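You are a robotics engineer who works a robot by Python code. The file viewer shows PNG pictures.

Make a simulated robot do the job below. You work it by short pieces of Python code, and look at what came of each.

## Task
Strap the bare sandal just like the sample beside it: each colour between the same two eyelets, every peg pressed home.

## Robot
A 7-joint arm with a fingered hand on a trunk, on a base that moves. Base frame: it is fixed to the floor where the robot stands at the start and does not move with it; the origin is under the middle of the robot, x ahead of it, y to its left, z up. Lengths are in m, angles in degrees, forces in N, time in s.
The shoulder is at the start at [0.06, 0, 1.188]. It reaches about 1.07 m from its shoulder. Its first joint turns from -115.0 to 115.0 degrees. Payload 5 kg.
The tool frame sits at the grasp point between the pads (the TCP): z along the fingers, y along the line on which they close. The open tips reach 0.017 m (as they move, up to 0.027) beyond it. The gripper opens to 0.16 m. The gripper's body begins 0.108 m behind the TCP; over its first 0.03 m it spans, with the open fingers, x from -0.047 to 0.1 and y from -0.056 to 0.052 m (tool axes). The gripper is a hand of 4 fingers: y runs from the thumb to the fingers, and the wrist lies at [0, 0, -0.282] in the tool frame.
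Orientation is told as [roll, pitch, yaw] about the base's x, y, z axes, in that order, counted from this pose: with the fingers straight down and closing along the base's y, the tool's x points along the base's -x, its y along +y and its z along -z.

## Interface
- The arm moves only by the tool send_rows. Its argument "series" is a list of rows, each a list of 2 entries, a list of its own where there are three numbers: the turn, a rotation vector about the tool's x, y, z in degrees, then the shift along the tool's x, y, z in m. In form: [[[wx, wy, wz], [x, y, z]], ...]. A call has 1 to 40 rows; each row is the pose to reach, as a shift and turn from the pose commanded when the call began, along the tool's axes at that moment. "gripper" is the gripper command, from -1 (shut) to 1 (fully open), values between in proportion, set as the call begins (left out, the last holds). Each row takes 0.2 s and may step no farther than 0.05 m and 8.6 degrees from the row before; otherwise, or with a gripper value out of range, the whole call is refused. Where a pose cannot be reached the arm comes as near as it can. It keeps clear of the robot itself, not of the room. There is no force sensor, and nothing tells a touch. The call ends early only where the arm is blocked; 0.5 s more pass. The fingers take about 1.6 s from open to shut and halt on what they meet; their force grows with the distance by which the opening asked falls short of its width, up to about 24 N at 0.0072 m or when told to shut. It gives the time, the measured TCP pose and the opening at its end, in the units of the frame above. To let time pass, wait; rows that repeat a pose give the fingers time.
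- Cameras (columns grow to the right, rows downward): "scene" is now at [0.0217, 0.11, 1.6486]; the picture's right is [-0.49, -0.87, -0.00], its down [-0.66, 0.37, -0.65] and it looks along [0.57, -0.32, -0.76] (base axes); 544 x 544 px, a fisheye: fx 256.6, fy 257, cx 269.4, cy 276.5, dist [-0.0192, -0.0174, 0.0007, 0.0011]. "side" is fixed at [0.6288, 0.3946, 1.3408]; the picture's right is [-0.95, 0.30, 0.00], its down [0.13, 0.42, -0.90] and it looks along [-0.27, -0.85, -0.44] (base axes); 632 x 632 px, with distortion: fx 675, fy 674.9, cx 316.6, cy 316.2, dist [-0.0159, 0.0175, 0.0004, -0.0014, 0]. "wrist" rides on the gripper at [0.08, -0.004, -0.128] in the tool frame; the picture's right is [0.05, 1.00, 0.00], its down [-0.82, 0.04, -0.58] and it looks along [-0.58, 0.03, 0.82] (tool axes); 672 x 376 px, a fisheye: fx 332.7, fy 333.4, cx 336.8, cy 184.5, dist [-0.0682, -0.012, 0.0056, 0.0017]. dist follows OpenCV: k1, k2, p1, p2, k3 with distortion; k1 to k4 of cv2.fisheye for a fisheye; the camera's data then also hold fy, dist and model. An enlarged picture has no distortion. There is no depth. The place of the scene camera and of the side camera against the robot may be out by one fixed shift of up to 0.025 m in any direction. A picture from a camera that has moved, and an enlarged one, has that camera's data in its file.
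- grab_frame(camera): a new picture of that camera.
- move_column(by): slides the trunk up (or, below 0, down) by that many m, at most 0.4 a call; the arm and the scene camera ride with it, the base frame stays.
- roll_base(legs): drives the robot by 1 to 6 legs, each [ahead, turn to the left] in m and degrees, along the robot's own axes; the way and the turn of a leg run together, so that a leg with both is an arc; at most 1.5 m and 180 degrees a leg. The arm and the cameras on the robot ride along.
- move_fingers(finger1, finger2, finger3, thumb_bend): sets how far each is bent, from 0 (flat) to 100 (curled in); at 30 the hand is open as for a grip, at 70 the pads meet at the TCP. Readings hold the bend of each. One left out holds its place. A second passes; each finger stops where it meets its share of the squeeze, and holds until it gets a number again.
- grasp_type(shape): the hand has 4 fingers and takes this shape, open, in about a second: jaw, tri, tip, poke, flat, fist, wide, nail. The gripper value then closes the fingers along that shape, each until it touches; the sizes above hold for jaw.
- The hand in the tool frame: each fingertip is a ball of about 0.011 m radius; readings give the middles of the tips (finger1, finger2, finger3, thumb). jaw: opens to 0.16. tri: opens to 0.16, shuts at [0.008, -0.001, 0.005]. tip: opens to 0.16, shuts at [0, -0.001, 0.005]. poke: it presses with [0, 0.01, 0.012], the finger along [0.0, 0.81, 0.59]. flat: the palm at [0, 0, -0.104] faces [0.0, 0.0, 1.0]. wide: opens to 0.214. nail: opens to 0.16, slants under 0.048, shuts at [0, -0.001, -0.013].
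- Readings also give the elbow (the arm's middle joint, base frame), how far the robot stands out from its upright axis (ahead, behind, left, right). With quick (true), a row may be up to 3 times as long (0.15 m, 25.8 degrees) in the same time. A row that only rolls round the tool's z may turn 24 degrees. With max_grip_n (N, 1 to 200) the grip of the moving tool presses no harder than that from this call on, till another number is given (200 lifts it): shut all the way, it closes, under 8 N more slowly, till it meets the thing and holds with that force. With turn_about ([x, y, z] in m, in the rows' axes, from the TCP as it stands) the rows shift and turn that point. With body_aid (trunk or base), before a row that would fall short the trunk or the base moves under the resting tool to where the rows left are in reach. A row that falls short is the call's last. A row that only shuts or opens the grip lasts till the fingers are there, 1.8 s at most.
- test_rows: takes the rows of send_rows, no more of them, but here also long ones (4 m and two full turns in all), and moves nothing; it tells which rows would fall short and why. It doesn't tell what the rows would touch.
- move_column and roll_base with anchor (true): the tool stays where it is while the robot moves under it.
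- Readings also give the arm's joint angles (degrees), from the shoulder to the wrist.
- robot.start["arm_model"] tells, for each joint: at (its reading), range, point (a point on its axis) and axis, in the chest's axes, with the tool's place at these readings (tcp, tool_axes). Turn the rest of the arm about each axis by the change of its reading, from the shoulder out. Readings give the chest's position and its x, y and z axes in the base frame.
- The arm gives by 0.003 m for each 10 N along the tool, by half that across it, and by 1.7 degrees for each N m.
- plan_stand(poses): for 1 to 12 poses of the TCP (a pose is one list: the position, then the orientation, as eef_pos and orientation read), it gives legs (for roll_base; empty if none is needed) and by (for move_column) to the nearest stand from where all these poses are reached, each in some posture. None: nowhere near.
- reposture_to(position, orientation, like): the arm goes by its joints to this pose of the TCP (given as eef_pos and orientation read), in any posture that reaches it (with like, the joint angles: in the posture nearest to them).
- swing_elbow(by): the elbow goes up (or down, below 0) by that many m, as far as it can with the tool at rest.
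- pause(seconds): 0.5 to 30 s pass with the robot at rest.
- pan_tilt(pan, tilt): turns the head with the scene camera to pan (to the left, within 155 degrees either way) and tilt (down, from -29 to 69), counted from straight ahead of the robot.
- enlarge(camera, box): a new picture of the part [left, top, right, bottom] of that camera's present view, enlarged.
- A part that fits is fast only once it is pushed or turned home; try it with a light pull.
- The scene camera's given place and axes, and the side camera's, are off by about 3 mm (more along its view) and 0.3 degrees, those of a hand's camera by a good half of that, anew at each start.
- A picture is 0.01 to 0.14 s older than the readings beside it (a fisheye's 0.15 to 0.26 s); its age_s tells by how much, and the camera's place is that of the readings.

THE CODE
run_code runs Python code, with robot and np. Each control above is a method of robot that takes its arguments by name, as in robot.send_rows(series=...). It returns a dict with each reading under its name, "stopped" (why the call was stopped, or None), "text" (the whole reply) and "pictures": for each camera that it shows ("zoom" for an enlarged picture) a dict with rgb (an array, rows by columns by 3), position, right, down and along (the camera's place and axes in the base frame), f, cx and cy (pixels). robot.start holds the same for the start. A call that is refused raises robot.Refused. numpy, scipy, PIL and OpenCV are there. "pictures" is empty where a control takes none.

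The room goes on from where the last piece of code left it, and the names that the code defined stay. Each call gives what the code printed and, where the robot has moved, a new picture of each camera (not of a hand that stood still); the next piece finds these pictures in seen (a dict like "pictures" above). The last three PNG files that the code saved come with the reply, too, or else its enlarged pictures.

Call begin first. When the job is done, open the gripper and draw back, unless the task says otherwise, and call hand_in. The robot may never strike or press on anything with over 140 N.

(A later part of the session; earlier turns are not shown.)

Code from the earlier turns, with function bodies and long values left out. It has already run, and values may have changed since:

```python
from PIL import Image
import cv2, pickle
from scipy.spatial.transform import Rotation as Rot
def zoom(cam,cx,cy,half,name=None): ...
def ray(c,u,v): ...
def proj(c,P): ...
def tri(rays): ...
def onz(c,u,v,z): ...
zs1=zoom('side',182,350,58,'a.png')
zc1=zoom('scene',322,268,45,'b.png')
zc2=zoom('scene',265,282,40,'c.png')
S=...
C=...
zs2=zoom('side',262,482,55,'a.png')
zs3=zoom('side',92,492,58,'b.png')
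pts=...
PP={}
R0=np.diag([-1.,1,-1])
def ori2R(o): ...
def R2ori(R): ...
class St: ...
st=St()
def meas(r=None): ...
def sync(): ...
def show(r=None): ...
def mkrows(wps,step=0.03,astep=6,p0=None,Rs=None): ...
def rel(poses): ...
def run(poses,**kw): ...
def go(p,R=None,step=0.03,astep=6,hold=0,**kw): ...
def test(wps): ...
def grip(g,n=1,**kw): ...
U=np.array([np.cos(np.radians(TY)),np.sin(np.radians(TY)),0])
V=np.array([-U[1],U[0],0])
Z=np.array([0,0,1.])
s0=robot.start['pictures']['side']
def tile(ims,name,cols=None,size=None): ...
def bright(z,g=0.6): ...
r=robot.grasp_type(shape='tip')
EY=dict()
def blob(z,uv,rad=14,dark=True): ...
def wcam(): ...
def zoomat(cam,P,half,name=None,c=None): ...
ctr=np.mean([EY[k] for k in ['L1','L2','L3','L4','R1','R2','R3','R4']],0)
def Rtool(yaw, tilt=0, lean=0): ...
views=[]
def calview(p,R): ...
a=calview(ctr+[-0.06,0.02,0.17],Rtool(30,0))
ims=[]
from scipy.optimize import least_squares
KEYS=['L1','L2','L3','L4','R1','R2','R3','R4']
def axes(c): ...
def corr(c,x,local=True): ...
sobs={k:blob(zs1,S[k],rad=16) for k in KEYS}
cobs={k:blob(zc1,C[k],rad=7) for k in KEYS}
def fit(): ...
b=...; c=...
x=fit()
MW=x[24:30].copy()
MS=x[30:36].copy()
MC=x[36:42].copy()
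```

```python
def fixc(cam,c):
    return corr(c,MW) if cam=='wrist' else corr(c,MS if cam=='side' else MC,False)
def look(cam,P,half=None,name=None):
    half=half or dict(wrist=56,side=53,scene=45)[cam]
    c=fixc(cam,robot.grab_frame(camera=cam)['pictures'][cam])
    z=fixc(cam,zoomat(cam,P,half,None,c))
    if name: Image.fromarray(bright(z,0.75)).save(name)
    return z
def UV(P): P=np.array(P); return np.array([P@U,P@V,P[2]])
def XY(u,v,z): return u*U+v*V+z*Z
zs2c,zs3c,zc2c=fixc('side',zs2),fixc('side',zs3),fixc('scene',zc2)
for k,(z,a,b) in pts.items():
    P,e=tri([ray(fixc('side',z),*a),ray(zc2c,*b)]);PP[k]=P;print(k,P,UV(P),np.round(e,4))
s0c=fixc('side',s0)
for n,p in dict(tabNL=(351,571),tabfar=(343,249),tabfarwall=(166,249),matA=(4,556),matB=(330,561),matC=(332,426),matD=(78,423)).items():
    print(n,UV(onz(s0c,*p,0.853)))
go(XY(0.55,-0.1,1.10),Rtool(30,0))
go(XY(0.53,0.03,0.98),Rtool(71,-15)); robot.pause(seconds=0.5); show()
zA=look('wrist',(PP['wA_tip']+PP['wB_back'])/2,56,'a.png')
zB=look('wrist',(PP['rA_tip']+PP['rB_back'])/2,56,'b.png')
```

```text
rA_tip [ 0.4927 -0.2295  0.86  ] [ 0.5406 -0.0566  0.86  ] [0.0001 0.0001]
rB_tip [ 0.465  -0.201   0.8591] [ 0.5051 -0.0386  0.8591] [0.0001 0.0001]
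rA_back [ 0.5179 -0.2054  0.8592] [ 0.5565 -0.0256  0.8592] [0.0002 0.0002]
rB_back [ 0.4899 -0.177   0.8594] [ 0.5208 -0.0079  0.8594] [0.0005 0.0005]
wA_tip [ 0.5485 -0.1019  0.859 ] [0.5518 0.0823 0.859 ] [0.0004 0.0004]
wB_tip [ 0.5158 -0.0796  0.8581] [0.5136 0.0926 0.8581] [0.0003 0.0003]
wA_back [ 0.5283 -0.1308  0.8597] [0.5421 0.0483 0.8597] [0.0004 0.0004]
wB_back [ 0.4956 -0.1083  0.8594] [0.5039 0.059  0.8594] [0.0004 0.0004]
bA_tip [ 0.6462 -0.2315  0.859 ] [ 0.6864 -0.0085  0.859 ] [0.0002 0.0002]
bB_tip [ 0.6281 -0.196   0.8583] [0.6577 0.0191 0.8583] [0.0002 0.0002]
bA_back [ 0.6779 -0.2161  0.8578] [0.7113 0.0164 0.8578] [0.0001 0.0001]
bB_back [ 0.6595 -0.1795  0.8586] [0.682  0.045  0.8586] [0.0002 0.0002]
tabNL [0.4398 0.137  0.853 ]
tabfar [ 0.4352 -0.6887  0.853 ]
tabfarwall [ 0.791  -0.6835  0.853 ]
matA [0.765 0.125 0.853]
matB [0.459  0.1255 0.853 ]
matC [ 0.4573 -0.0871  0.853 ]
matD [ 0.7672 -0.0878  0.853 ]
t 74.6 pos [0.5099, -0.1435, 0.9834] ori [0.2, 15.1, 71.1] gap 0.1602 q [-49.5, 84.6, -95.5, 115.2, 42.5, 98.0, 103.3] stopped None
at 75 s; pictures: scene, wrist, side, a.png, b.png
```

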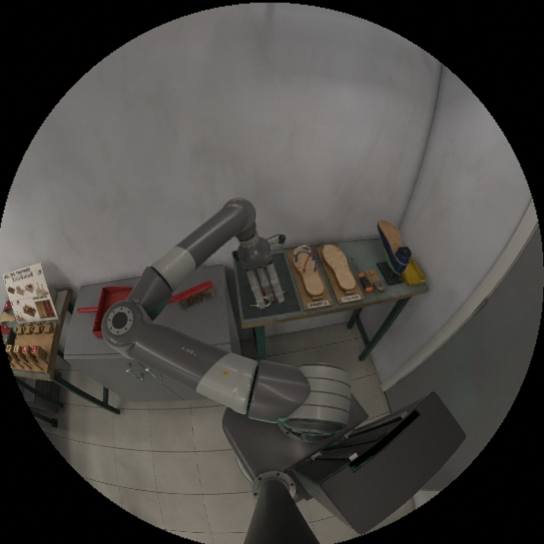

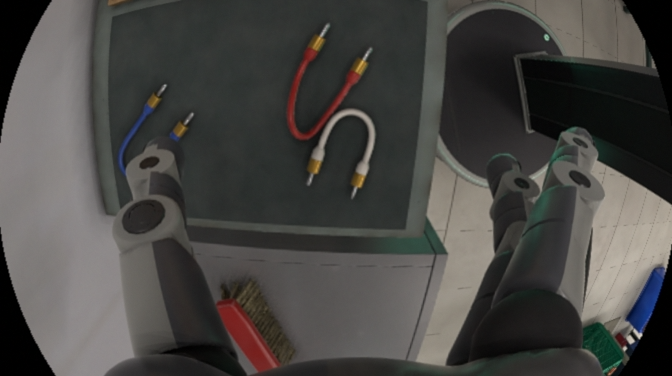

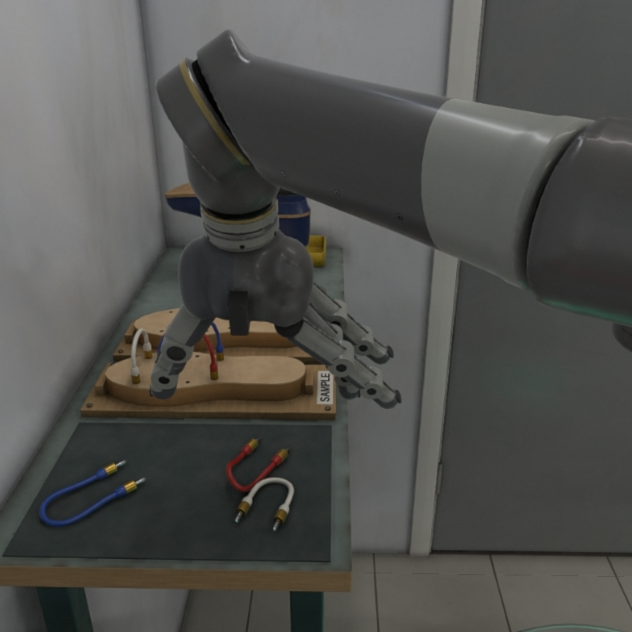

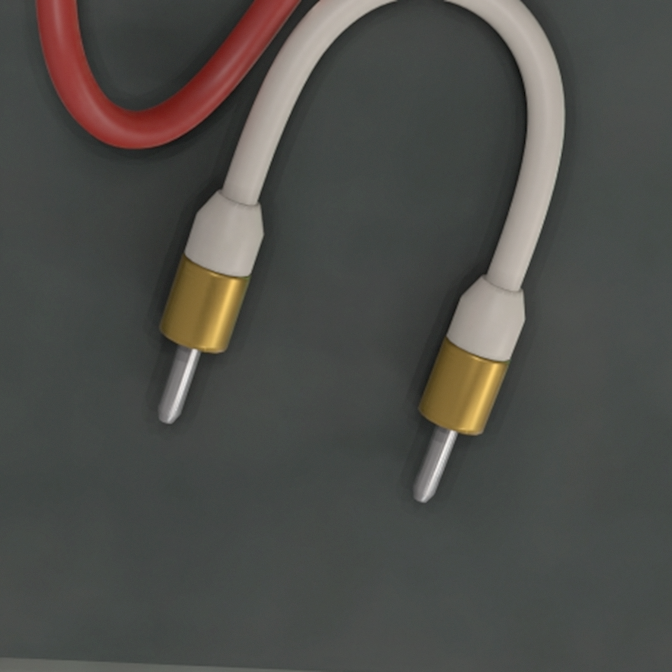

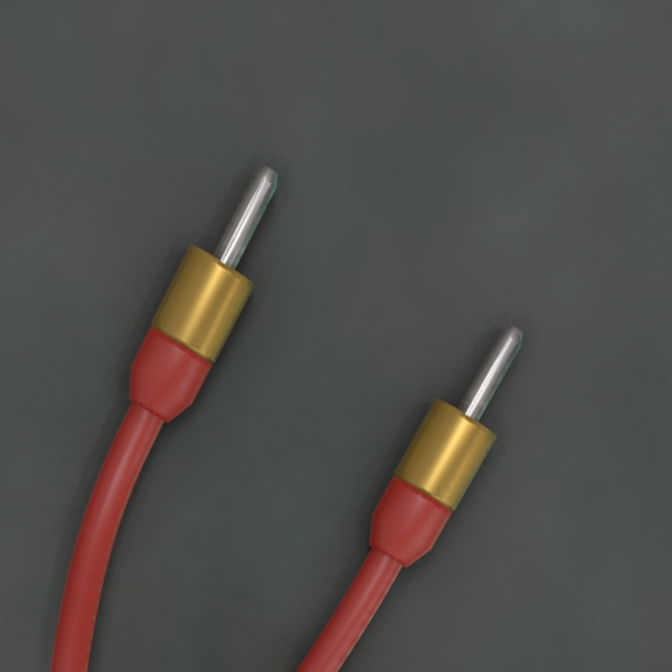

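```python
from scipy.ndimage import map_coordinates, gaussian_filter
PR=dict(rp=0.00175,rb=0.005,lp=0.0125,ls=0.012,lc=0.018,lt=0.0225)
def unit(v): v=np.array(v,float); return v/np.linalg.norm(v)
def peg_edges(c,tip,d,pr=None):
    # d: direction from the back to the tip. returns 3D points, 3D outward normals, labels
    pr=pr or PR; a=-d; P=[];N=[];L=[]
    view=unit(tip+a*0.02-c['position']); n=unit(np.cross(view,a)); m=np.cross(a,n)  # m: along view, perpendicular to the axis
    if m@view<0: m=-m
    cosang=view@a; sinang=np.sqrt(1-cosang**2)
    for sg in(1,-1):
        for s in np.linspace(0.003,pr['lp']-0.001,8):
            if cosang<0 and (pr['lp']-s)*sinang<pr['rb']*(-cosang)+0.0003: continue
            P.append(tip+a*s+sg*n*pr['rp']);N.append(sg*n);L.append('pin')
        for s in np.linspace(0.001,pr['ls']-0.001,8):
            P.append(tip+a*(pr['lp']+s)+sg*n*pr['rb']);N.append(sg*n);L.append('sleeve')
        for s in np.linspace(pr['ls']+0.001,pr['lc']-0.001,3):
            P.append(tip+a*(pr['lp']+s)+sg*n*pr['rb']);N.append(sg*n);L.append('cap')
    for t in np.radians(np.linspace(-55,55,9)):
        rad=np.sin(t)*n-np.cos(t)*m
        P.append(tip+a*(pr['lp']+pr['ls'])+rad*pr['rb']);N.append(a);L.append('ring')
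        rad2=rad if cosang<0 else np.sin(t)*n+np.cos(t)*m
        if abs(np.sin(t))>0.42 or (cosang<-0.1):
            P.append(tip+a*(pr['lp']+0.0001)+rad2*(pr['rb']-0.0001));N.append(-a);L.append('base')
    if not(cosang<0 and pr['lp']*sinang<pr['rb']*(-cosang)+0.0005):
        for k in(-1,0,1):
            P.append(tip+k*n*0.0003+(-m if cosang<0 else m)*0.0009);N.append(-a);L.append('tip')
    return np.array(P),np.array(N),L
def find_edges(c,P,N,rng):
    if '_g' not in c: c['_g']=gaussian_filter(np.sqrt(c['rgb'].astype(float)),(0.9,0.9,0))
    g=c['_g']; uv=proj(c,P); nn=proj(c,P+N*1e-4)-uv; nn/=np.linalg.norm(nn,axis=1)[:,None]
    tt=np.c_[-nn[:,1],nn[:,0]]
    ts=np.arange(-rng-1,rng+1.01,0.25)
    prof=0
    for o in(-1.5,0,1.5):
        q=uv[:,None,:]+ts[None,:,None]*nn[:,None,:]+o*tt[:,None,:]
        prof=prof+np.stack([map_coordinates(g[...,k],[q[...,1],q[...,0]],order=1,mode='nearest') for k in range(3)],-1)/3
    gr=np.linalg.norm(prof[:,8:]-prof[:,:-8],axis=2); tc=ts[4:-4]
    sc=gr*np.exp(-0.5*(tc/(rng*0.9))**2)
    i=sc.argmax(1); s=gr[np.arange(len(P)),i]
    ok=(s>0.35)&(i>0)&(i<len(tc)-1)
    return uv+tc[i][:,None]*nn,nn,ok
def fitpeg(cams,tip,d,skip=None,rngs=(0.0009,0.0006,0.0004,0.0003),prior=(0.003,0.2),verbose=True):
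    tip=np.array(tip,float); d=unit(d); tip0,d0=tip.copy(),d.copy()
    for rg in rngs:
        data=[]
        for j,c in enumerate(cams):
            P,N,L=peg_edges(c,tip,d); sc=c['f']/((tip-c['position'])@c['along'])
            q,nn,ok=find_edges(c,P,N,max(1.5,rg*sc))
            if skip and skip[j]: ok&=np.array([l not in skip[j] for l in L])
            if 'mask' in c: ok&=c['mask'](q)
            data.append((c,P[ok]-tip,q[ok],nn[ok]))
        e1=unit(np.cross(d,[0.3,0.5,0.8]));e2=np.cross(d,e1)
        def res(x):
            Rr=Rot.from_rotvec(x[3]*e1+x[4]*e2).as_matrix()
            out=[((np.atleast_2d(proj(c,tip+x[:3]+Pl@Rr.T))-q)*nn).sum(1)/0.7 for c,Pl,q,nn in data if len(q)]
            return np.concatenate(out+[(tip+x[:3]-tip0)/prior[0],(Rr@d-d0)/prior[1]])
        s=least_squares(res,np.zeros(5),x_scale=[1e-4]*3+[1e-2]*2,loss='cauchy')
        tip=tip+s.x[:3]; d=Rot.from_rotvec(s.x[3]*e1+s.x[4]*e2).apply(d)
    if verbose: print('fit n',[len(x[2]) for x in data],'med res px',np.round(np.median(np.abs(s.fun[:-6]))*0.7,2),'tipUV',UV(tip),'dUV',UV(d))
    return tip,d
def overlay(c,pegs=(),pts=(),ctr=None,half=None,size=600,g=0.7):
    im=bright(c,g); H,W_=im.shape[:2]
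    if ctr is None: x0=y0=0; s=size/H; out=cv2.resize(im,(int(W_*s),size),interpolation=cv2.INTER_CUBIC)
    else:
        uv=proj(c,ctr) if len(ctr)==3 else np.array(ctr); half=int(half or 150); x0=int(np.clip(uv[0]-half,0,W_-2*half)); y0=int(np.clip(uv[1]-half,0,H-2*half)); s=size/(2*half)
        out=cv2.resize(im[y0:y0+2*half,x0:x0+2*half],(size,size),interpolation=cv2.INTER_CUBIC)
    f=lambda q:tuple(int(round(v*16)) for v in((q[0]-x0+.5)*s-.5,(q[1]-y0+.5)*s-.5))
    for tip,d in pegs:
        P,N,L=peg_edges(c,tip,d)
        for q in proj(c,P): cv2.circle(out,f(q),20,(0,255,0),-1,cv2.LINE_AA,4)
    for P in pts:
        q=proj(c,P); cv2.circle(out,f(q),28,(255,0,255),-1,cv2.LINE_AA,4)
    return out
def clickpeg(cl):
    t,e1=tri([ray(c,*a) for c,a,b in cl]); b,e2=tri([ray(c,*b) for c,a,b in cl])
    print('click len',np.linalg.norm(t-b).round(4),np.round(e1+e2,4)); return t,unit(t-b)
t,d=clickpeg([(zA,(422,499),(505,284)),(zs2c,(383,592),(452,448))]); wB=fitpeg([zA,zs2c],t,d)
t,d=clickpeg([(zA,(168,420),(241,197)),(zs2c,(165,541),(243,403))]); wA=fitpeg([zA,zs2c],t,d)
t,d=clickpeg([(zB,(269,169),(146,410)),(zs2c,(308,50),(212,147))]); rA=fitpeg([zB,zs2c],t,d)
t,d=clickpeg([(zB,(515,328),(386,555)),(zs2c,(477,110),(385,205))]); rB=fitpeg([zB,zs2c],t,d)
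tile([overlay(zA,[wB],ctr=wB[0]-0.017*wB[1],half=130),overlay(zB,[rA],ctr=rA[0]-0.017*rA[1],half=140),overlay(zs2c,[wB],ctr=wB[0]-0.017*wB[1],half=100)],'a.png')
```

```text
click len 0.0354 [0.0002 0.0002 0.0002 0.0002]
fit n [55, 55] med res px 0.4 tipUV [0.5136 0.094  0.8599] dUV [ 0.2596  0.9656 -0.0116]
click len 0.0354 [0.0001 0.0001 0.0002 0.0002]
fit n [57, 56] med res px 0.28 tipUV [0.552  0.0831 0.86  ] dUV [ 0.2668  0.9637 -0.0095]
click len 0.0351 [0.0003 0.0003 0.0004 0.0004]
fit n [50, 50] med res px 0.27 tipUV [ 0.5408 -0.0544  0.8618] dUV [-0.4622 -0.8845  0.0637]
click len 0.0351 [0.0004 0.0004 0.0005 0.0005]
fit n [50, 49] med res px 0.36 tipUV [ 0.5056 -0.0366  0.8608] dUV [-0.4604 -0.8875  0.0209]
at 75 s; pictures: a.png
```

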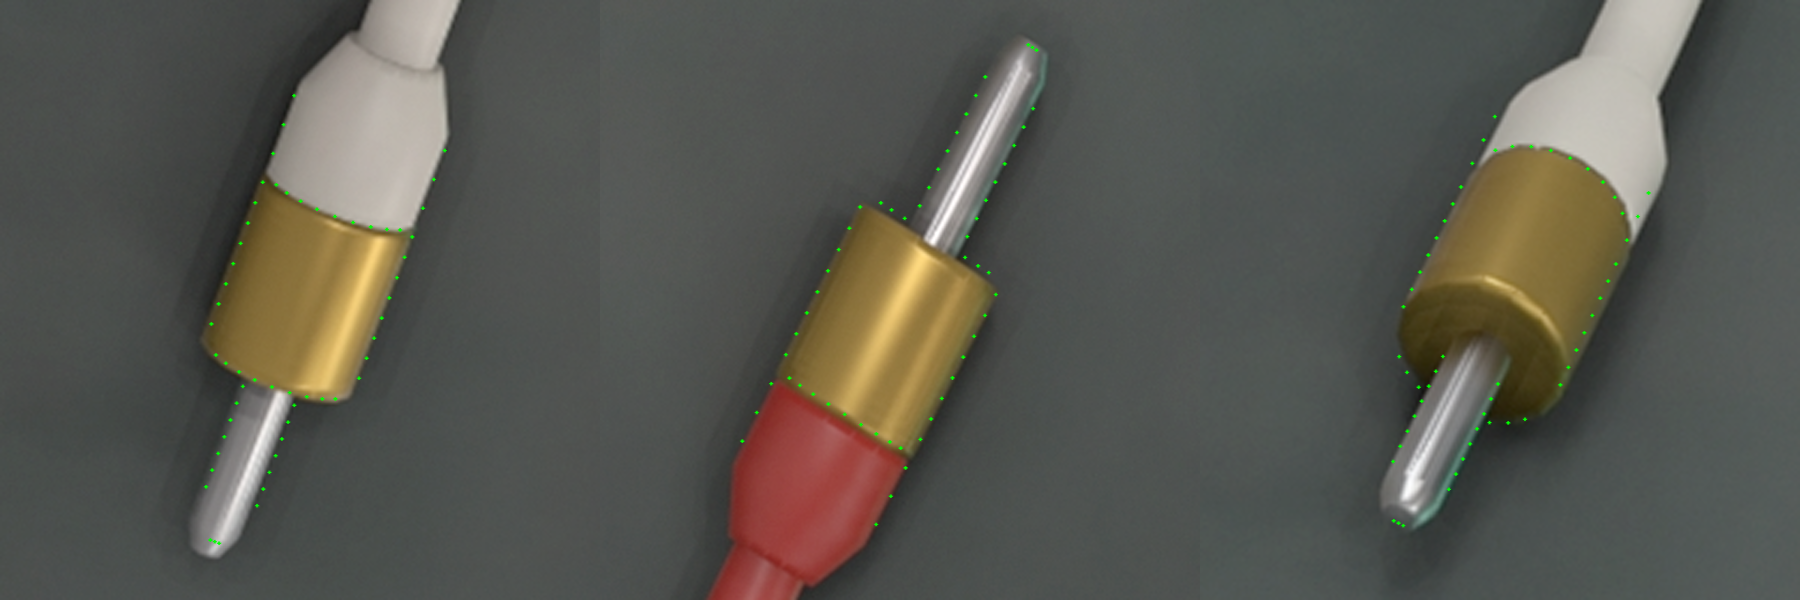

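```python
def fitdims(items):
    global PR
    names=['rp','rb','lp','ls']
    state=[[c,t.copy(),d.copy()] for c,t,d in items]
    for rg in(0.0008,0.0006,0.0004,0.0003,0.0003):
        data=[]
        for c,t,d in state:
            P,N,L=peg_edges(c,t,d); sc=c['f']/((t-c['position'])@c['along'])
            q,nn,ok=find_edges(c,P,N,max(1.5,rg*sc)); data.append((q,nn,ok,L,P,N))
        def res(x):
            out=[]
            for j,((c,t,d),(q,nn,ok,L,P,N)) in enumerate(zip(state,data)):
                y=x[4+3*j:7+3*j]; L_=np.array(L); a=-d
                dl=np.where(L_=='pin',x[0],0)+np.where((L_=='sleeve')|(L_=='cap'),x[1],0)+np.where(L_=='ring',x[2]+x[3],0)-np.where(L_=='base',x[2],0)
                Q=t+Rot.from_rotvec([0,0,y[2]]).apply(P+N*dl[:,None]-t)+[y[0],y[1],0]
                out.append((((proj(c,Q)-q)*nn).sum(1))[ok]/0.5)
            return np.concatenate(out)
        s=least_squares(res,np.zeros(4+3*len(state)),x_scale=1e-4,loss='cauchy')
        for k,n in enumerate(names): PR[n]+=s.x[k]
        for j,z in enumerate(state):
            y=s.x[4+3*j:7+3*j]; z[1]=z[1]+[y[0],y[1],0]; z[2]=Rot.from_rotvec([0,0,y[2]]).apply(z[2])
    print(PR,np.median(np.abs(s.fun))*0.5); return state
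stt=fitdims([(zA,*wB),(zA,*wA),(zB,*rA),(zB,*rB),(zs2c,*wB),(zs2c,*wA)])
for c,t,d in stt: print(UV(t),UV(d))
tile([overlay(c,[(t,d)],ctr=t-0.017*d,half=140 if j<4 else 100) for j,(c,t,d) in enumerate(stt) if j in(0,2,4)],'a.png')
```

```text
{'rp': np.float64(0.0016835008147856087), 'rb': np.float64(0.005077752192894109), 'lp': np.float64(0.013023185160747278), 'ls': np.float64(0.011876265667257597), 'lc': 0.018, 'lt': 0.0225} 0.24380392887286084
[0.514  0.0943 0.8599] [ 0.2665  0.9638 -0.0116]
[0.5522 0.0836 0.86  ] [ 0.2653  0.9641 -0.0095]
[ 0.5408 -0.0546  0.8618] [-0.4609 -0.8852  0.0637]
[ 0.5056 -0.0367  0.8608] [-0.4602 -0.8876  0.0209]
[0.5138 0.0942 0.8599] [ 0.2753  0.9613 -0.0116]
[0.5521 0.0834 0.86  ] [ 0.2761  0.9611 -0.0095]
at 75 s; pictures: a.png
```

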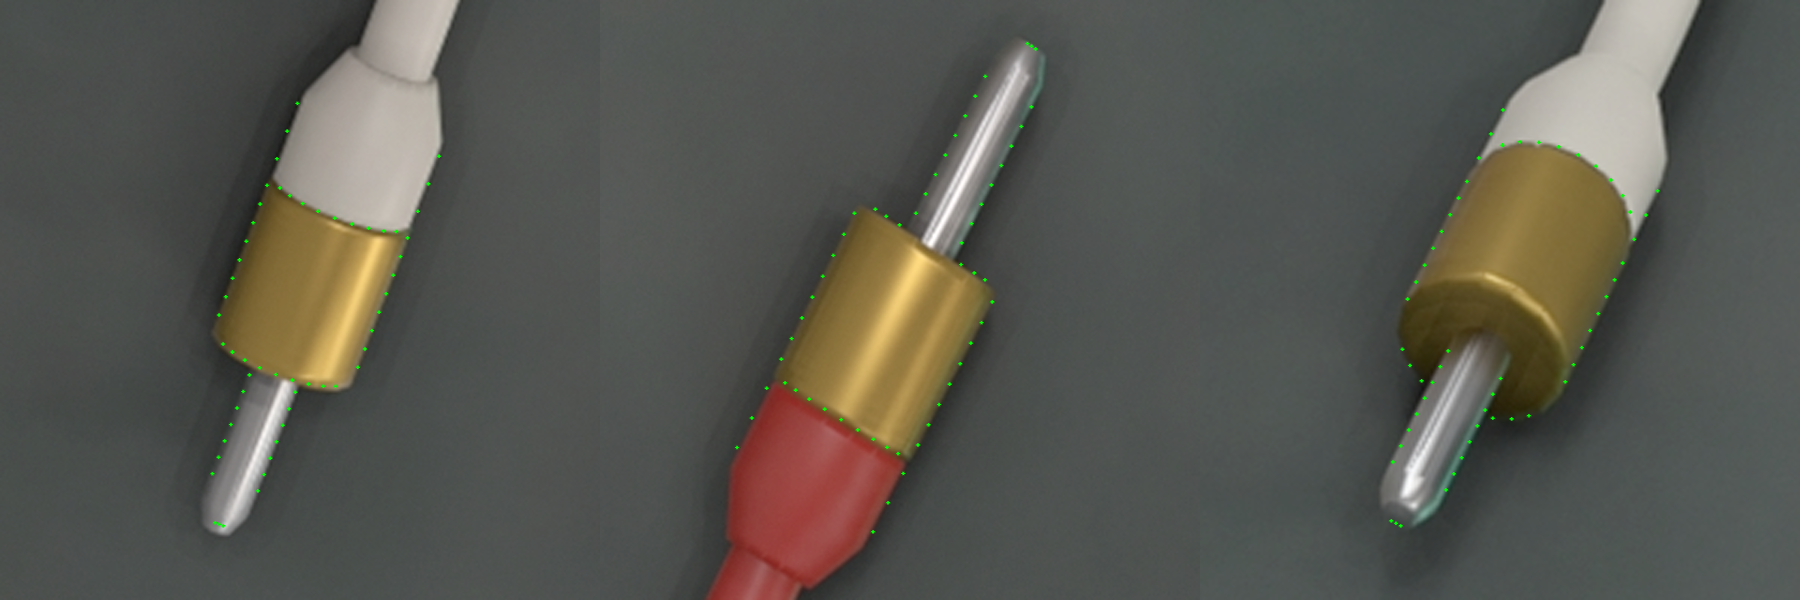

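```python
PR.update(rp=0.00162,rb=0.00497,lp=0.0131,ls=0.0119)
G=np.array([0,-0.0013,0.005]); ZM=0.855; ZS=0.8905
def tcp_for(Pg,R): return np.array(Pg)-R@G
def yawof(d): return np.degrees(np.arctan2(d[1],d[0]))
wB=(XY(0.5138,0.0942,0.860),unit(XY(0.27,0.963,0)))
Rp=Rtool(yawof(wB[1]),45); Pg=wB[0]-0.0285*wB[1]; Pg[2]=ZM+0.012
Ri=Rtool(161,-45)
r=test([(tcp_for(Pg+0.1*Z,Rp),Rp),(tcp_for(Pg,Rp),Rp),(tcp_for(Pg+0.17*Z,Rp),Rp),(tcp_for(EY['R1']+0.15*Z,Ri),Ri),(tcp_for(EY['R1']+0.015*Z,Ri),Ri)]); print(r['text'])
r=go(tcp_for(Pg+0.11*Z,Rp),Rp,gripper=-0.72); show()
r=go(tcp_for(Pg+0.035*Z,Rp),Rp,hold=2); print(r['text'])
z1=look('wrist',Pg,80); z2=look('side',Pg+0.015*Z,70)
tile([overlay(z1,[wB]),overlay(z2,[wB])],'a.png')
```

```text
every row is in reach
fingertips at the last pose, as now bent (base frame): [[0.525, -0.652, 0.94], [0.527, -0.619, 0.906], [0.482, -0.64, 0.9], [0.586, -0.445, 0.908]]
t 77.7 pos [0.4968, -0.1053, 0.9828] ori [-0.2, -45.3, 55.5] gap 0.026 q [-17.0, 55.0, -68.4, 126.8, 50.4, 117.3, 73.3] stopped None
time: 78.9
eef_pos: [0.4971, -0.1038, 0.9079]
orientation: [0.0, -45.2, 55.5]
finger_gap: 0.021
shape: tip
bend: [2.0, 65.0, 2.0, 65.0]
fingertips: [[0.0306, 0.1245, -0.0149], [0.0001, 0.0206, 0.0055], [-0.0298, 0.1231, -0.0129], [-0.0003, -0.0238, 0.0043]]
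joint angles: [-12.9, 64.3, -60.5, 125.3, 59.0, 116.9, 67.7]
elbow: [0.4183, 0.046, 1.3425]
joints allow a turn about the tool's z of: [130.0, -260.0]
trunk travel left (down, up): [-0.802, 0.188]
robot x, y, heading: [-0.0007, -0.0007, -0.2]
stands out: [0.55, 0.302, 0.345, 0.345]
chest position: [0.0007, 0.0006, 1.1932]
chest axes: [[1.0, 0.0, 0.0001], [0.0, 1.0, -0.0001], [-0.0001, 0.0001, 1.0]]
head pan, tilt: [-29.5, 49.4]
at 79 s; pictures: scene, wrist, side, a.png
```

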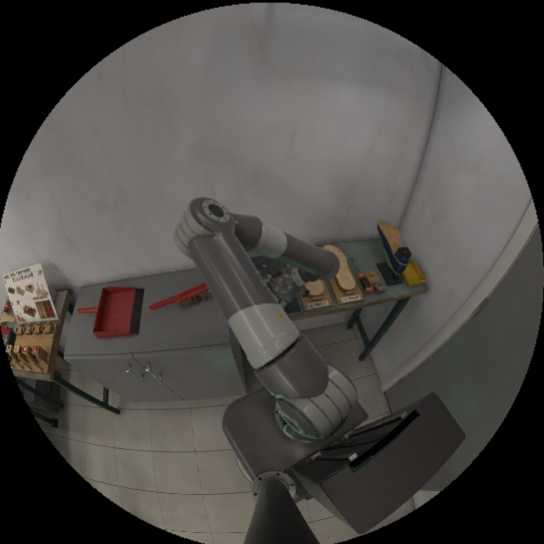

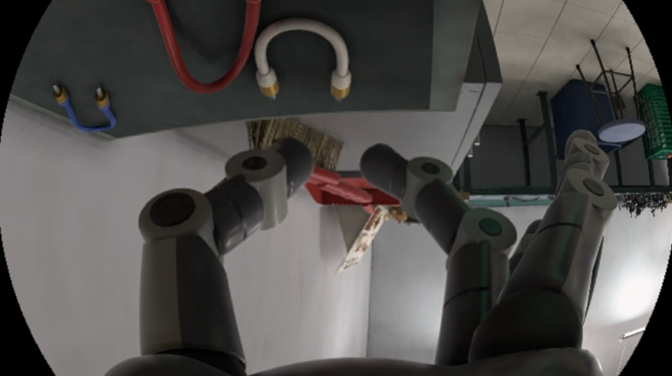

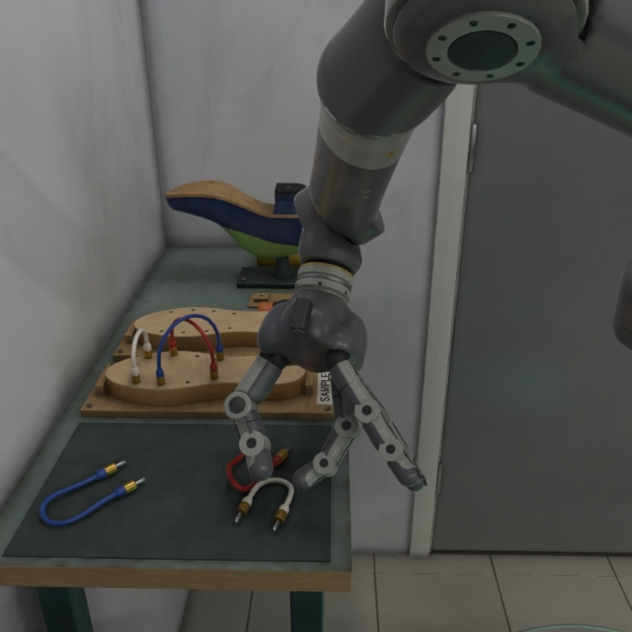

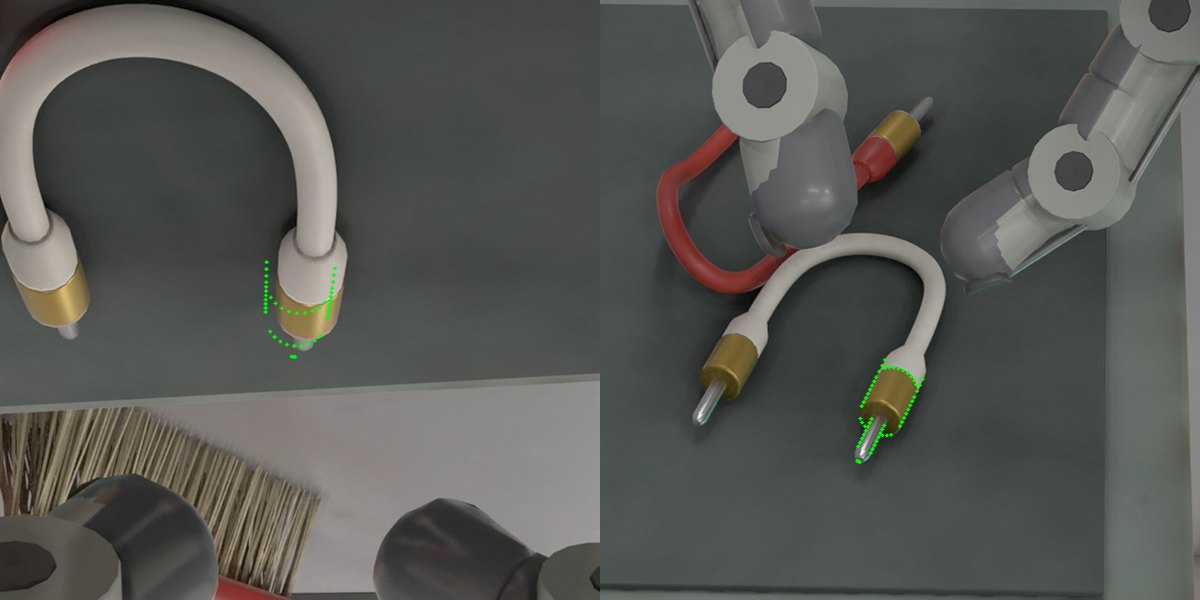

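```python
print('cmd',st.p,R2ori(st.R))
for i in range(3):
    r=robot.pause(seconds=0.5); st.last=r; show(); print(r['chest position'],r['fingertips'][1],r['fingertips'][3])
def balls(c,out_scale=None):
    p,R=meas(); ft=np.array(st.last['fingertips']); pts=[]
    for i,rad in((1,0.0107),(3,0.012)):
        Cc=p+R@ft[i]; v=unit(Cc-c['position']); e1=unit(np.cross(v,[0.1,0.2,1]));e2=np.cross(v,e1)
        pts+=[Cc+rad*(np.cos(t)*e1+np.sin(t)*e2) for t in np.linspace(0,2*np.pi,24,endpoint=False)]
    return pts
p,R=meas()
z1=look('wrist',p+0.015*(-Z),80); z2=look('side',Pg+0.02*Z,53)
print(R.T@(z1['position']-p), R.T@axes(z1))
tile([overlay(z1,[wB],balls(z1),size=672),overlay(z2,[wB],balls(z2),size=672)],'a.png')
```

```text
cmd [ 0.4972 -0.1038  0.9055] [  0.     -45.      55.3379]
t 79.4 pos [0.4973, -0.1039, 0.9082] ori [-0.1, -45.0, 55.4] gap 0.021 q [-13.0, 64.2, -60.6, 125.4, 59.0, 116.8, 67.8] stopped None
[0.0009, 0.0004, 1.1931] [0.0001, 0.0206, 0.0055] [-0.0003, -0.0238, 0.0043]
t 79.9 pos [0.4973, -0.1039, 0.9082] ori [-0.1, -45.0, 55.4] gap 0.021 q [-13.0, 64.2, -60.6, 125.4, 59.0, 116.8, 67.8] stopped None
[0.0009, 0.0004, 1.1931] [0.0001, 0.0206, 0.0055] [-0.0003, -0.0238, 0.0043]
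t 80.4 pos [0.4973, -0.1039, 0.9082] ori [-0.1, -45.0, 55.4] gap 0.021 q [-13.0, 64.2, -60.5, 125.4, 59.0, 116.8, 67.8] stopped None
[0.0009, 0.0004, 1.1931] [0.0001, 0.0206, 0.0055] [-0.0003, -0.0238, 0.0043]
[ 0.083  -0.0044 -0.1294] [[ 0.0517 -0.8141 -0.5785]
 [ 0.9987  0.0431  0.0285]
 [ 0.0017 -0.5792  0.8152]]
at 80 s; pictures: scene, wrist, side, a.png
```

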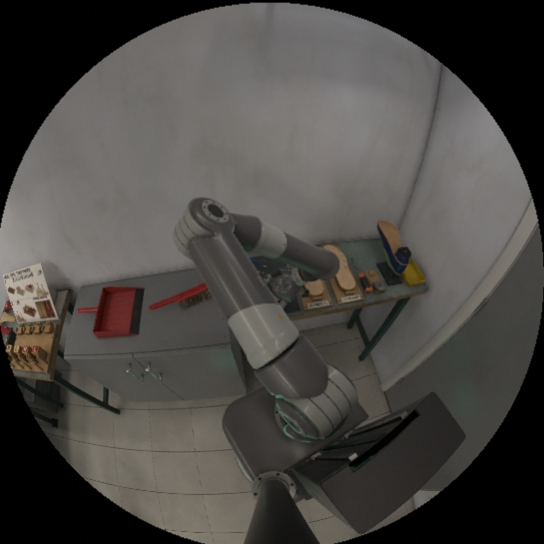

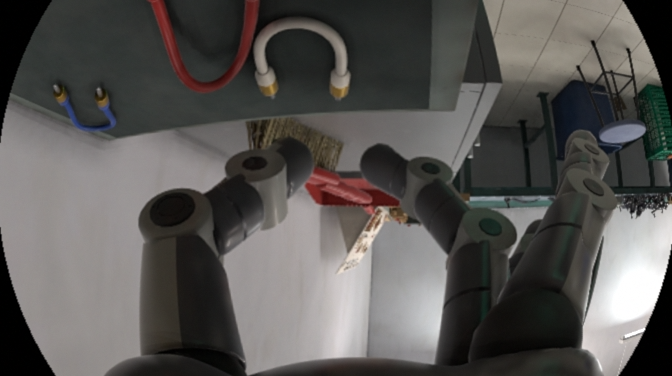

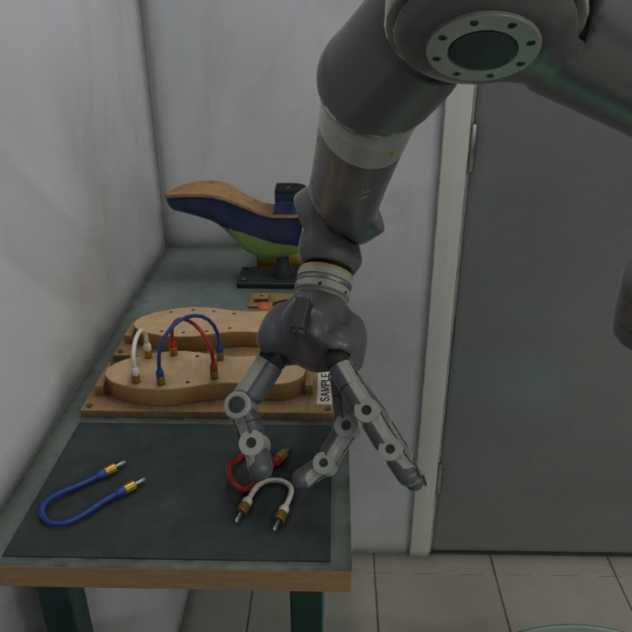

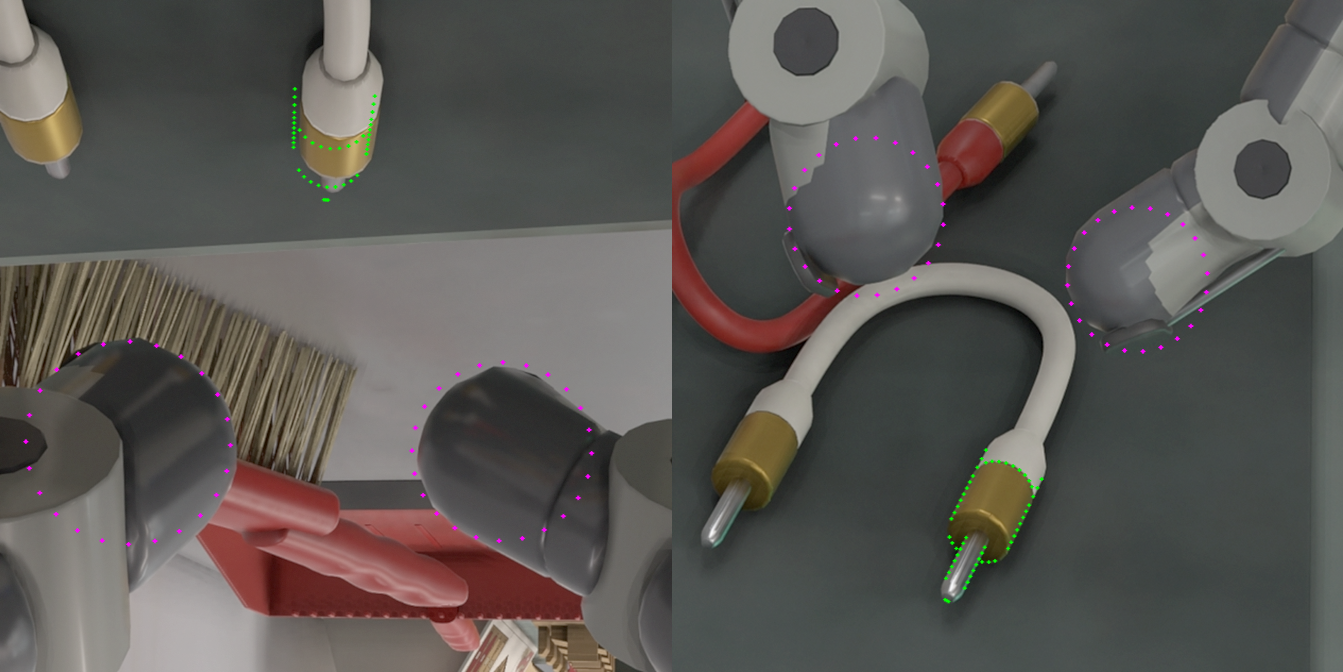

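```python
def goto(p,R=None,tol=0.0006,**kw):
    # closed loop on the pose reading
    R=st.R if R is None else R
    r=go(np.array(p)+st.off,R,**kw)
    if r['stopped']: return r
    r=robot.pause(seconds=0.5); st.last=r
    st.off=st.p-meas()[0]
    if np.linalg.norm(meas()[0]-p)>tol:
        r=go(np.array(p)+st.off,R); r=robot.pause(seconds=0.5); st.last=r
    return r
st.off=st.p-meas()[0]
def pegin(c,tip,d,prior=(0.0015,0.02),**kw): return fitpeg([c],tip,d,prior=prior,**kw)
t,d=pegin(z1,wB[0]+[-0.001,0.0005,-0.0013],wB[1],skip=[('tip','pin')]); print('apparent - true',UV(t-wB[0])*1000)
dlt=t-wB[0]; dlt-=wB[1]*(dlt@wB[1])
a=overlay(z1,[(t,d)],ctr=t-0.02*d,half=120)
goto(tcp_for(Pg+dlt+0.004*Z,Rp),Rp,step=0.008); show()
p,R=meas()
z1=look('wrist',Pg,56); z2=look('side',Pg,53)
t,d=pegin(z1,wB[0]+dlt,wB[1],skip=[('tip','pin')]); print('apparent - true',UV(t-wB[0])*1000); print('pinch pt in tool',R.T@(t-0.0285*d-p))
tile([a,overlay(z1,[(t,d)],balls(z1)),overlay(z2,[wB],balls(z2))],'a.png')
```

```text
fit n [40] med res px 0.31 tipUV [0.5125 0.0933 0.8597] dUV [0.2656 0.9637 0.0262]
apparent - true [-1.2897 -0.8566 -0.2923]
t 83.2 pos [0.4947, -0.104, 0.8733] ori [-0.2, -45.1, 55.4] gap 0.021 q [-11.2, 68.1, -57.1, 124.1, 62.7, 116.2, 66.0] stopped None
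fit n [40] med res px 0.49 tipUV [0.5135 0.0964 0.8592] dUV [0.2604 0.965  0.0326]
apparent - true [-0.2985  2.1977 -0.8014]
pinch pt in tool [ 0.0056 -0.0026  0.0157]
at 83 s; pictures: scene, wrist, side, a.png
```

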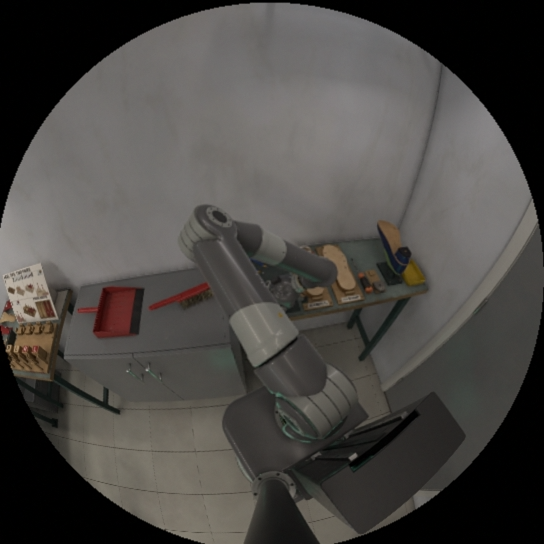

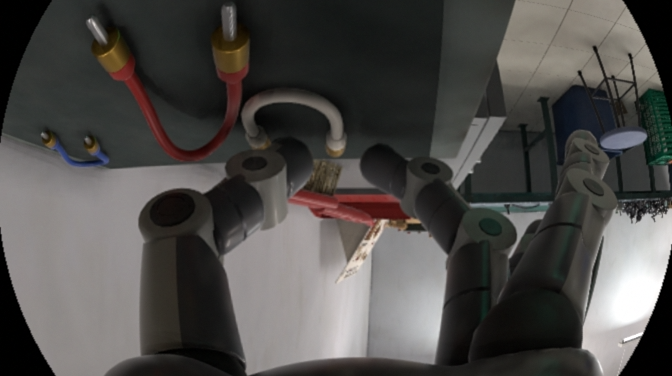

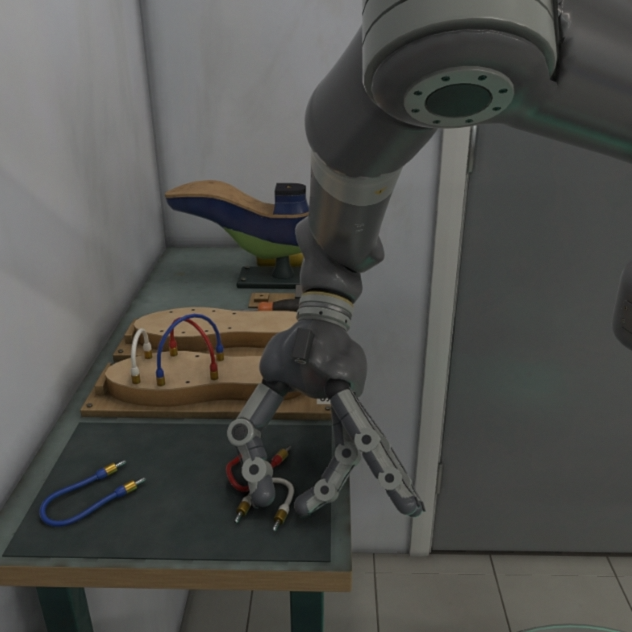

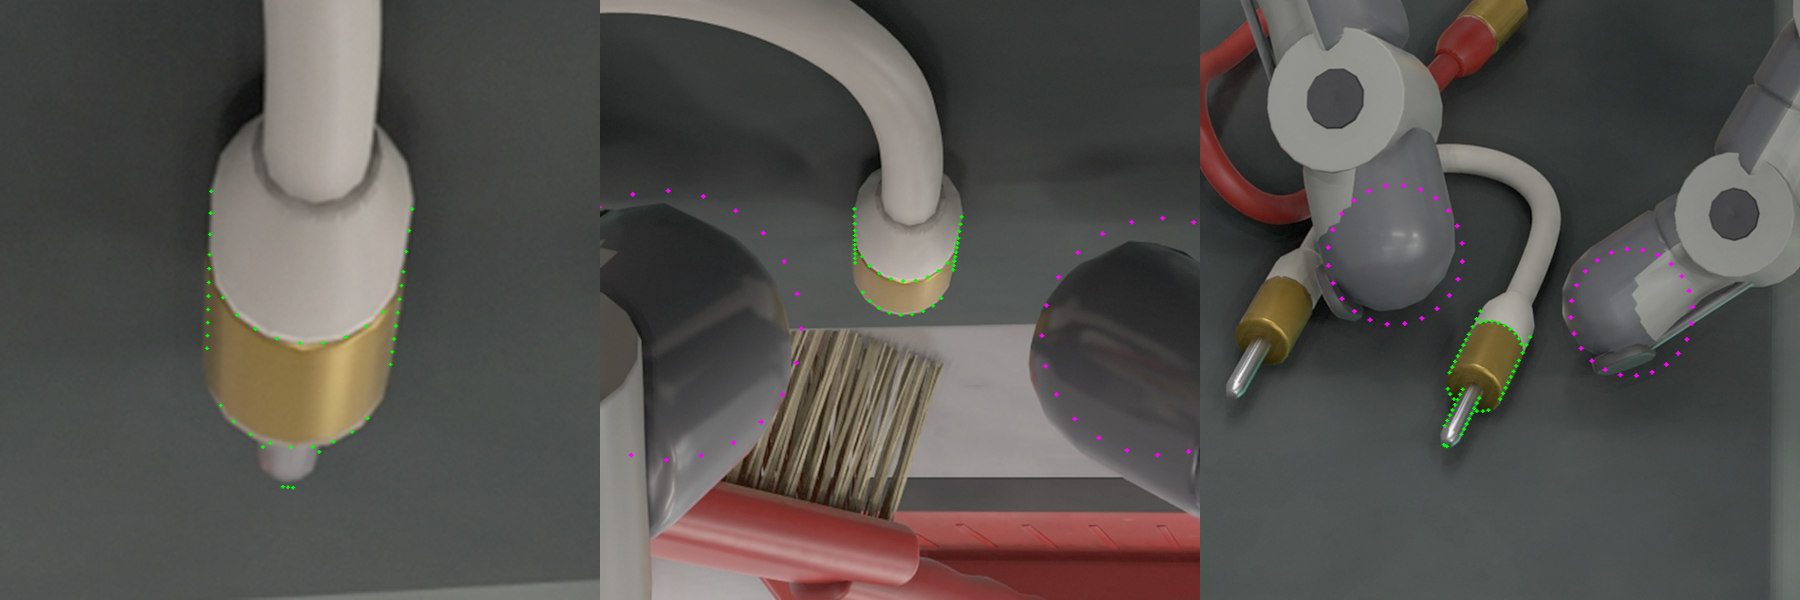

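```python
def nudge(dp,R=None,step=0.004,wait=0.5,**kw):
    r=go(st.p+np.array(dp),R,step=step,**kw)
    if wait: r=robot.pause(seconds=wait); st.last=r
    return r
WB=[286,122,398,185]
def wz(box=None):
    return fixc('wrist',robot.enlarge(camera='wrist',box=box or WB)['pictures']['zoom'])
def shift(a,b,box):
    x0,y0,x1,y1=box
    A=cv2.cvtColor(a['rgb'],cv2.COLOR_RGB2GRAY).astype(np.float32);B=cv2.cvtColor(b['rgb'],cv2.COLOR_RGB2GRAY).astype(np.float32)
    m=25; T=A[y0:y1,x0:x1]; X0=max(0,x0-m);Y0=max(0,y0-m)
    rr=cv2.matchTemplate(B[Y0:y1+m,X0:x1+m],T,cv2.TM_CCOEFF_NORMED); _,mx,_,l=cv2.minMaxLoc(rr)
    return (l[0]+X0-x0,l[1]+Y0-y0,round(mx,2))
ims=[]
nudge(0.0015*wB[1]-0.002*Z); ref=wz(); ims.append(ref); show()
for i in range(4):
    nudge(-0.0012*Z); z=wz(); ims.append(z); print(st.last['eef_pos'],st.last['orientation'],st.last['fingertips'][1],st.last['fingertips'][3],st.last['bend'])
z2=look('side',Pg,53)
tile([bright(i) for i in (ims[0],ims[2],ims[3],ims[4])],'a.png',size=480)
tile([overlay(z2,[wB],balls(z2),size=632)],'b.png')
```

```text
t 84.3 pos [0.4964, -0.1033, 0.8719] ori [-0.2, -45.1, 55.4] gap 0.021 q [-11.3, 68.3, -57.0, 124.0, 63.1, 116.1, 66.0] stopped None
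[0.4962, -0.1028, 0.8711] [-0.2, -45.1, 55.4] [0.0001, 0.0206, 0.0055] [-0.0003, -0.0238, 0.0043] [2.0, 65.0, 2.0, 65.0]
[0.4965, -0.1035, 0.871] [-0.3, -45.2, 55.5] [0.0001, 0.0206, 0.0055] [-0.0003, -0.0238, 0.0043] [2.0, 65.0, 2.0, 65.0]
[0.4965, -0.1034, 0.8708] [-0.4, -45.1, 55.6] [0.0001, 0.0206, 0.0055] [-0.0003, -0.0238, 0.0043] [2.0, 65.0, 2.0, 64.0]
[0.4968, -0.1035, 0.8705] [-0.7, -45.2, 55.7] [0.0001, 0.0206, 0.0055] [-0.0003, -0.0238, 0.0043] [2.0, 65.0, 2.0, 64.0]
at 88 s; pictures: scene, wrist, side, a.png, b.png
```

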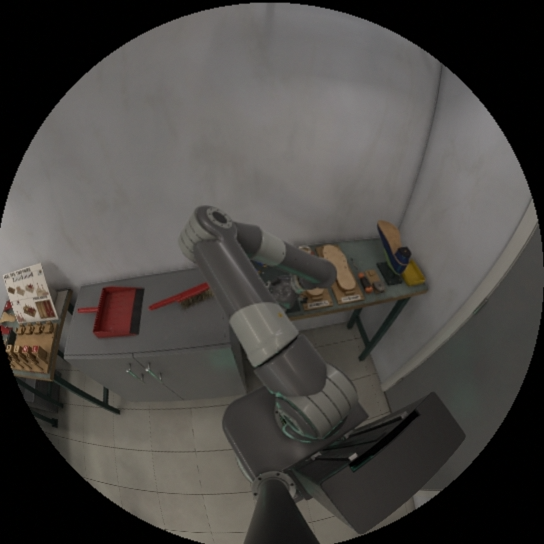

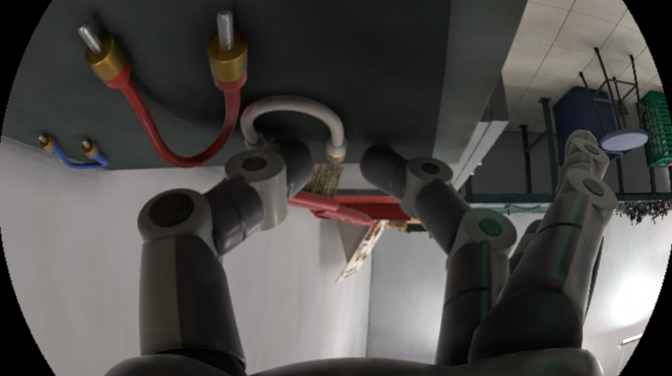

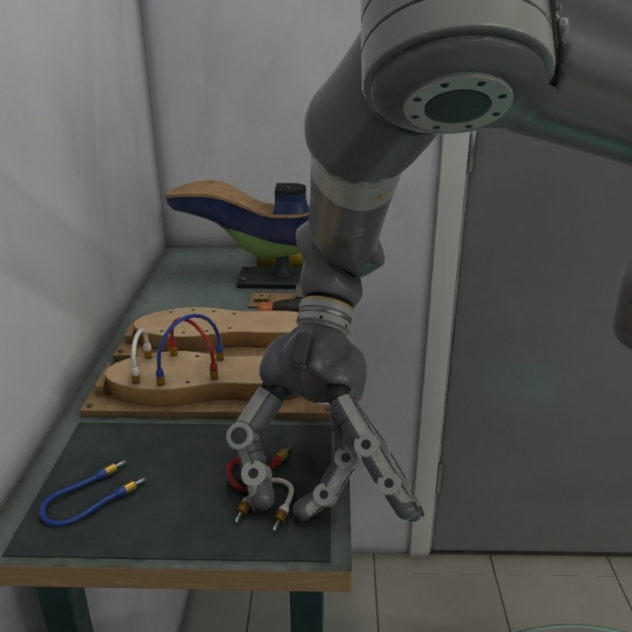

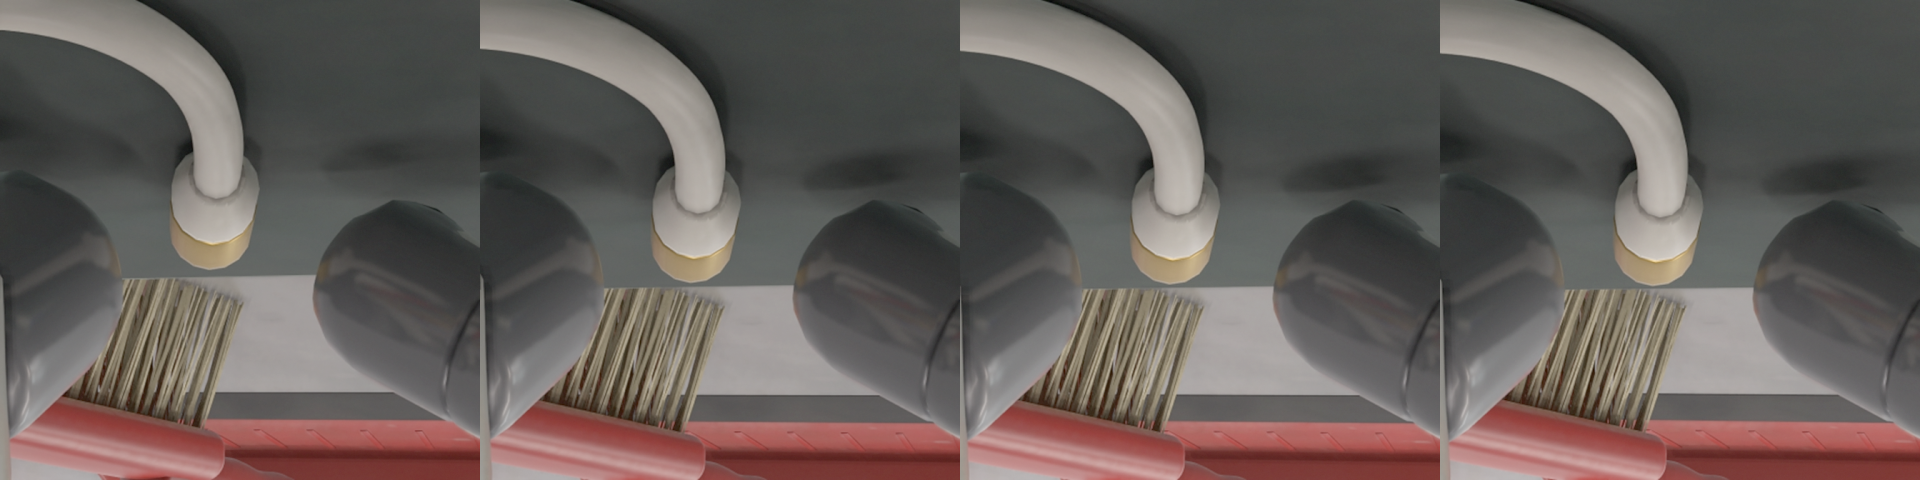

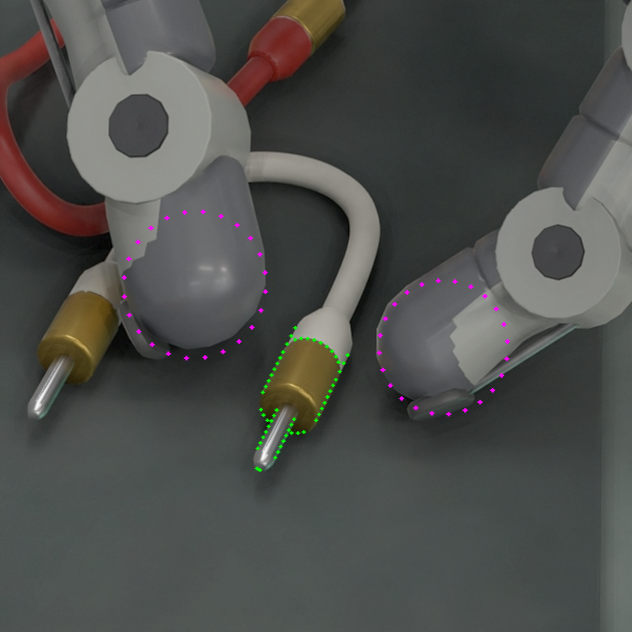

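```python
def rot_about(axis,deg,pivot_tool=None,dp=(0,0,0),astep=4,**kw):
    pv=G if pivot_tool is None else pivot_tool
    Rr=Rot.from_rotvec(np.radians(deg)*unit(axis)).as_matrix()
    c=st.p+st.R@pv; R1=Rr@st.R
    n=max(1,int(np.ceil(abs(deg)/astep)),int(np.ceil(np.linalg.norm(dp)/0.01))); ps=[]
    for i in range(1,n+1):
        Ri_=Rot.from_rotvec(np.radians(deg*i/n)*unit(axis)).as_matrix()@st.R
        ps.append((c+np.array(dp)*i/n-Ri_@pv,Ri_))
    r=run(ps,**kw); st.last=robot.pause(seconds=0.5); return r
nudge(0.0035*Z); rot_about(wB[1],-2.0); show(); nudge(-0.001*Z); show(); a=wz()
r=grip(-1,3,max_grip_n=8); print(r['text']); r=robot.pause(seconds=1); st.last=r; show()
b=wz(); z2=look('side',Pg,53)
tile([bright(a),bright(b),overlay(z2,[wB],size=632)],'a.png',size=600)
```

```text
t 89.9 pos [0.4963, -0.1038, 0.8727] ori [-2.6, -44.8, 57.1] gap 0.0211 q [-11.9, 68.2, -57.1, 125.1, 64.8, 115.4, 64.8] stopped None
t 90.8 pos [0.4963, -0.1024, 0.8702] ori [-2.6, -44.8, 57.1] gap 0.0211 q [-11.8, 68.3, -57.0, 125.0, 64.9, 115.4, 64.7] stopped None
time: 92.1
eef_pos: [0.4969, -0.104, 0.8697]
orientation: [-2.6, -44.7, 57.1]
finger_gap: 0.0001
shape: tip
bend: [4.0, 71.0, 5.0, 70.0]
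fingertips: [[0.0305, 0.1221, -0.0115], [-0.0001, 0.0087, 0.0062], [-0.0295, 0.1201, -0.0093], [-0.0002, -0.011, 0.0036]]
joint angles: [-11.8, 68.3, -57.0, 125.0, 64.8, 115.4, 64.7]
elbow: [0.4277, 0.045, 1.3161]
joints allow a turn about the tool's z of: [130.0, -250.0]
trunk travel left (down, up): [-0.802, 0.188]
robot x, y, heading: [-0.0007, -0.0007, -0.2]
stands out: [0.543, 0.302, 0.345, 0.345]
chest position: [0.0008, 0.0005, 1.1931]
chest axes: [[1.0, 0.0, 0.0], [0.0, 1.0, -0.0001], [0.0, 0.0001, 1.0]]
head pan, tilt: [-29.5, 49.4]
t 93.2 pos [0.4962, -0.1027, 0.8717] ori [-2.6, -44.7, 57.1] gap 0.0001 q [-11.8, 68.2, -57.1, 125.1, 64.7, 115.4, 64.7] stopped None
at 93 s; pictures: scene, wrist, side, a.png
```

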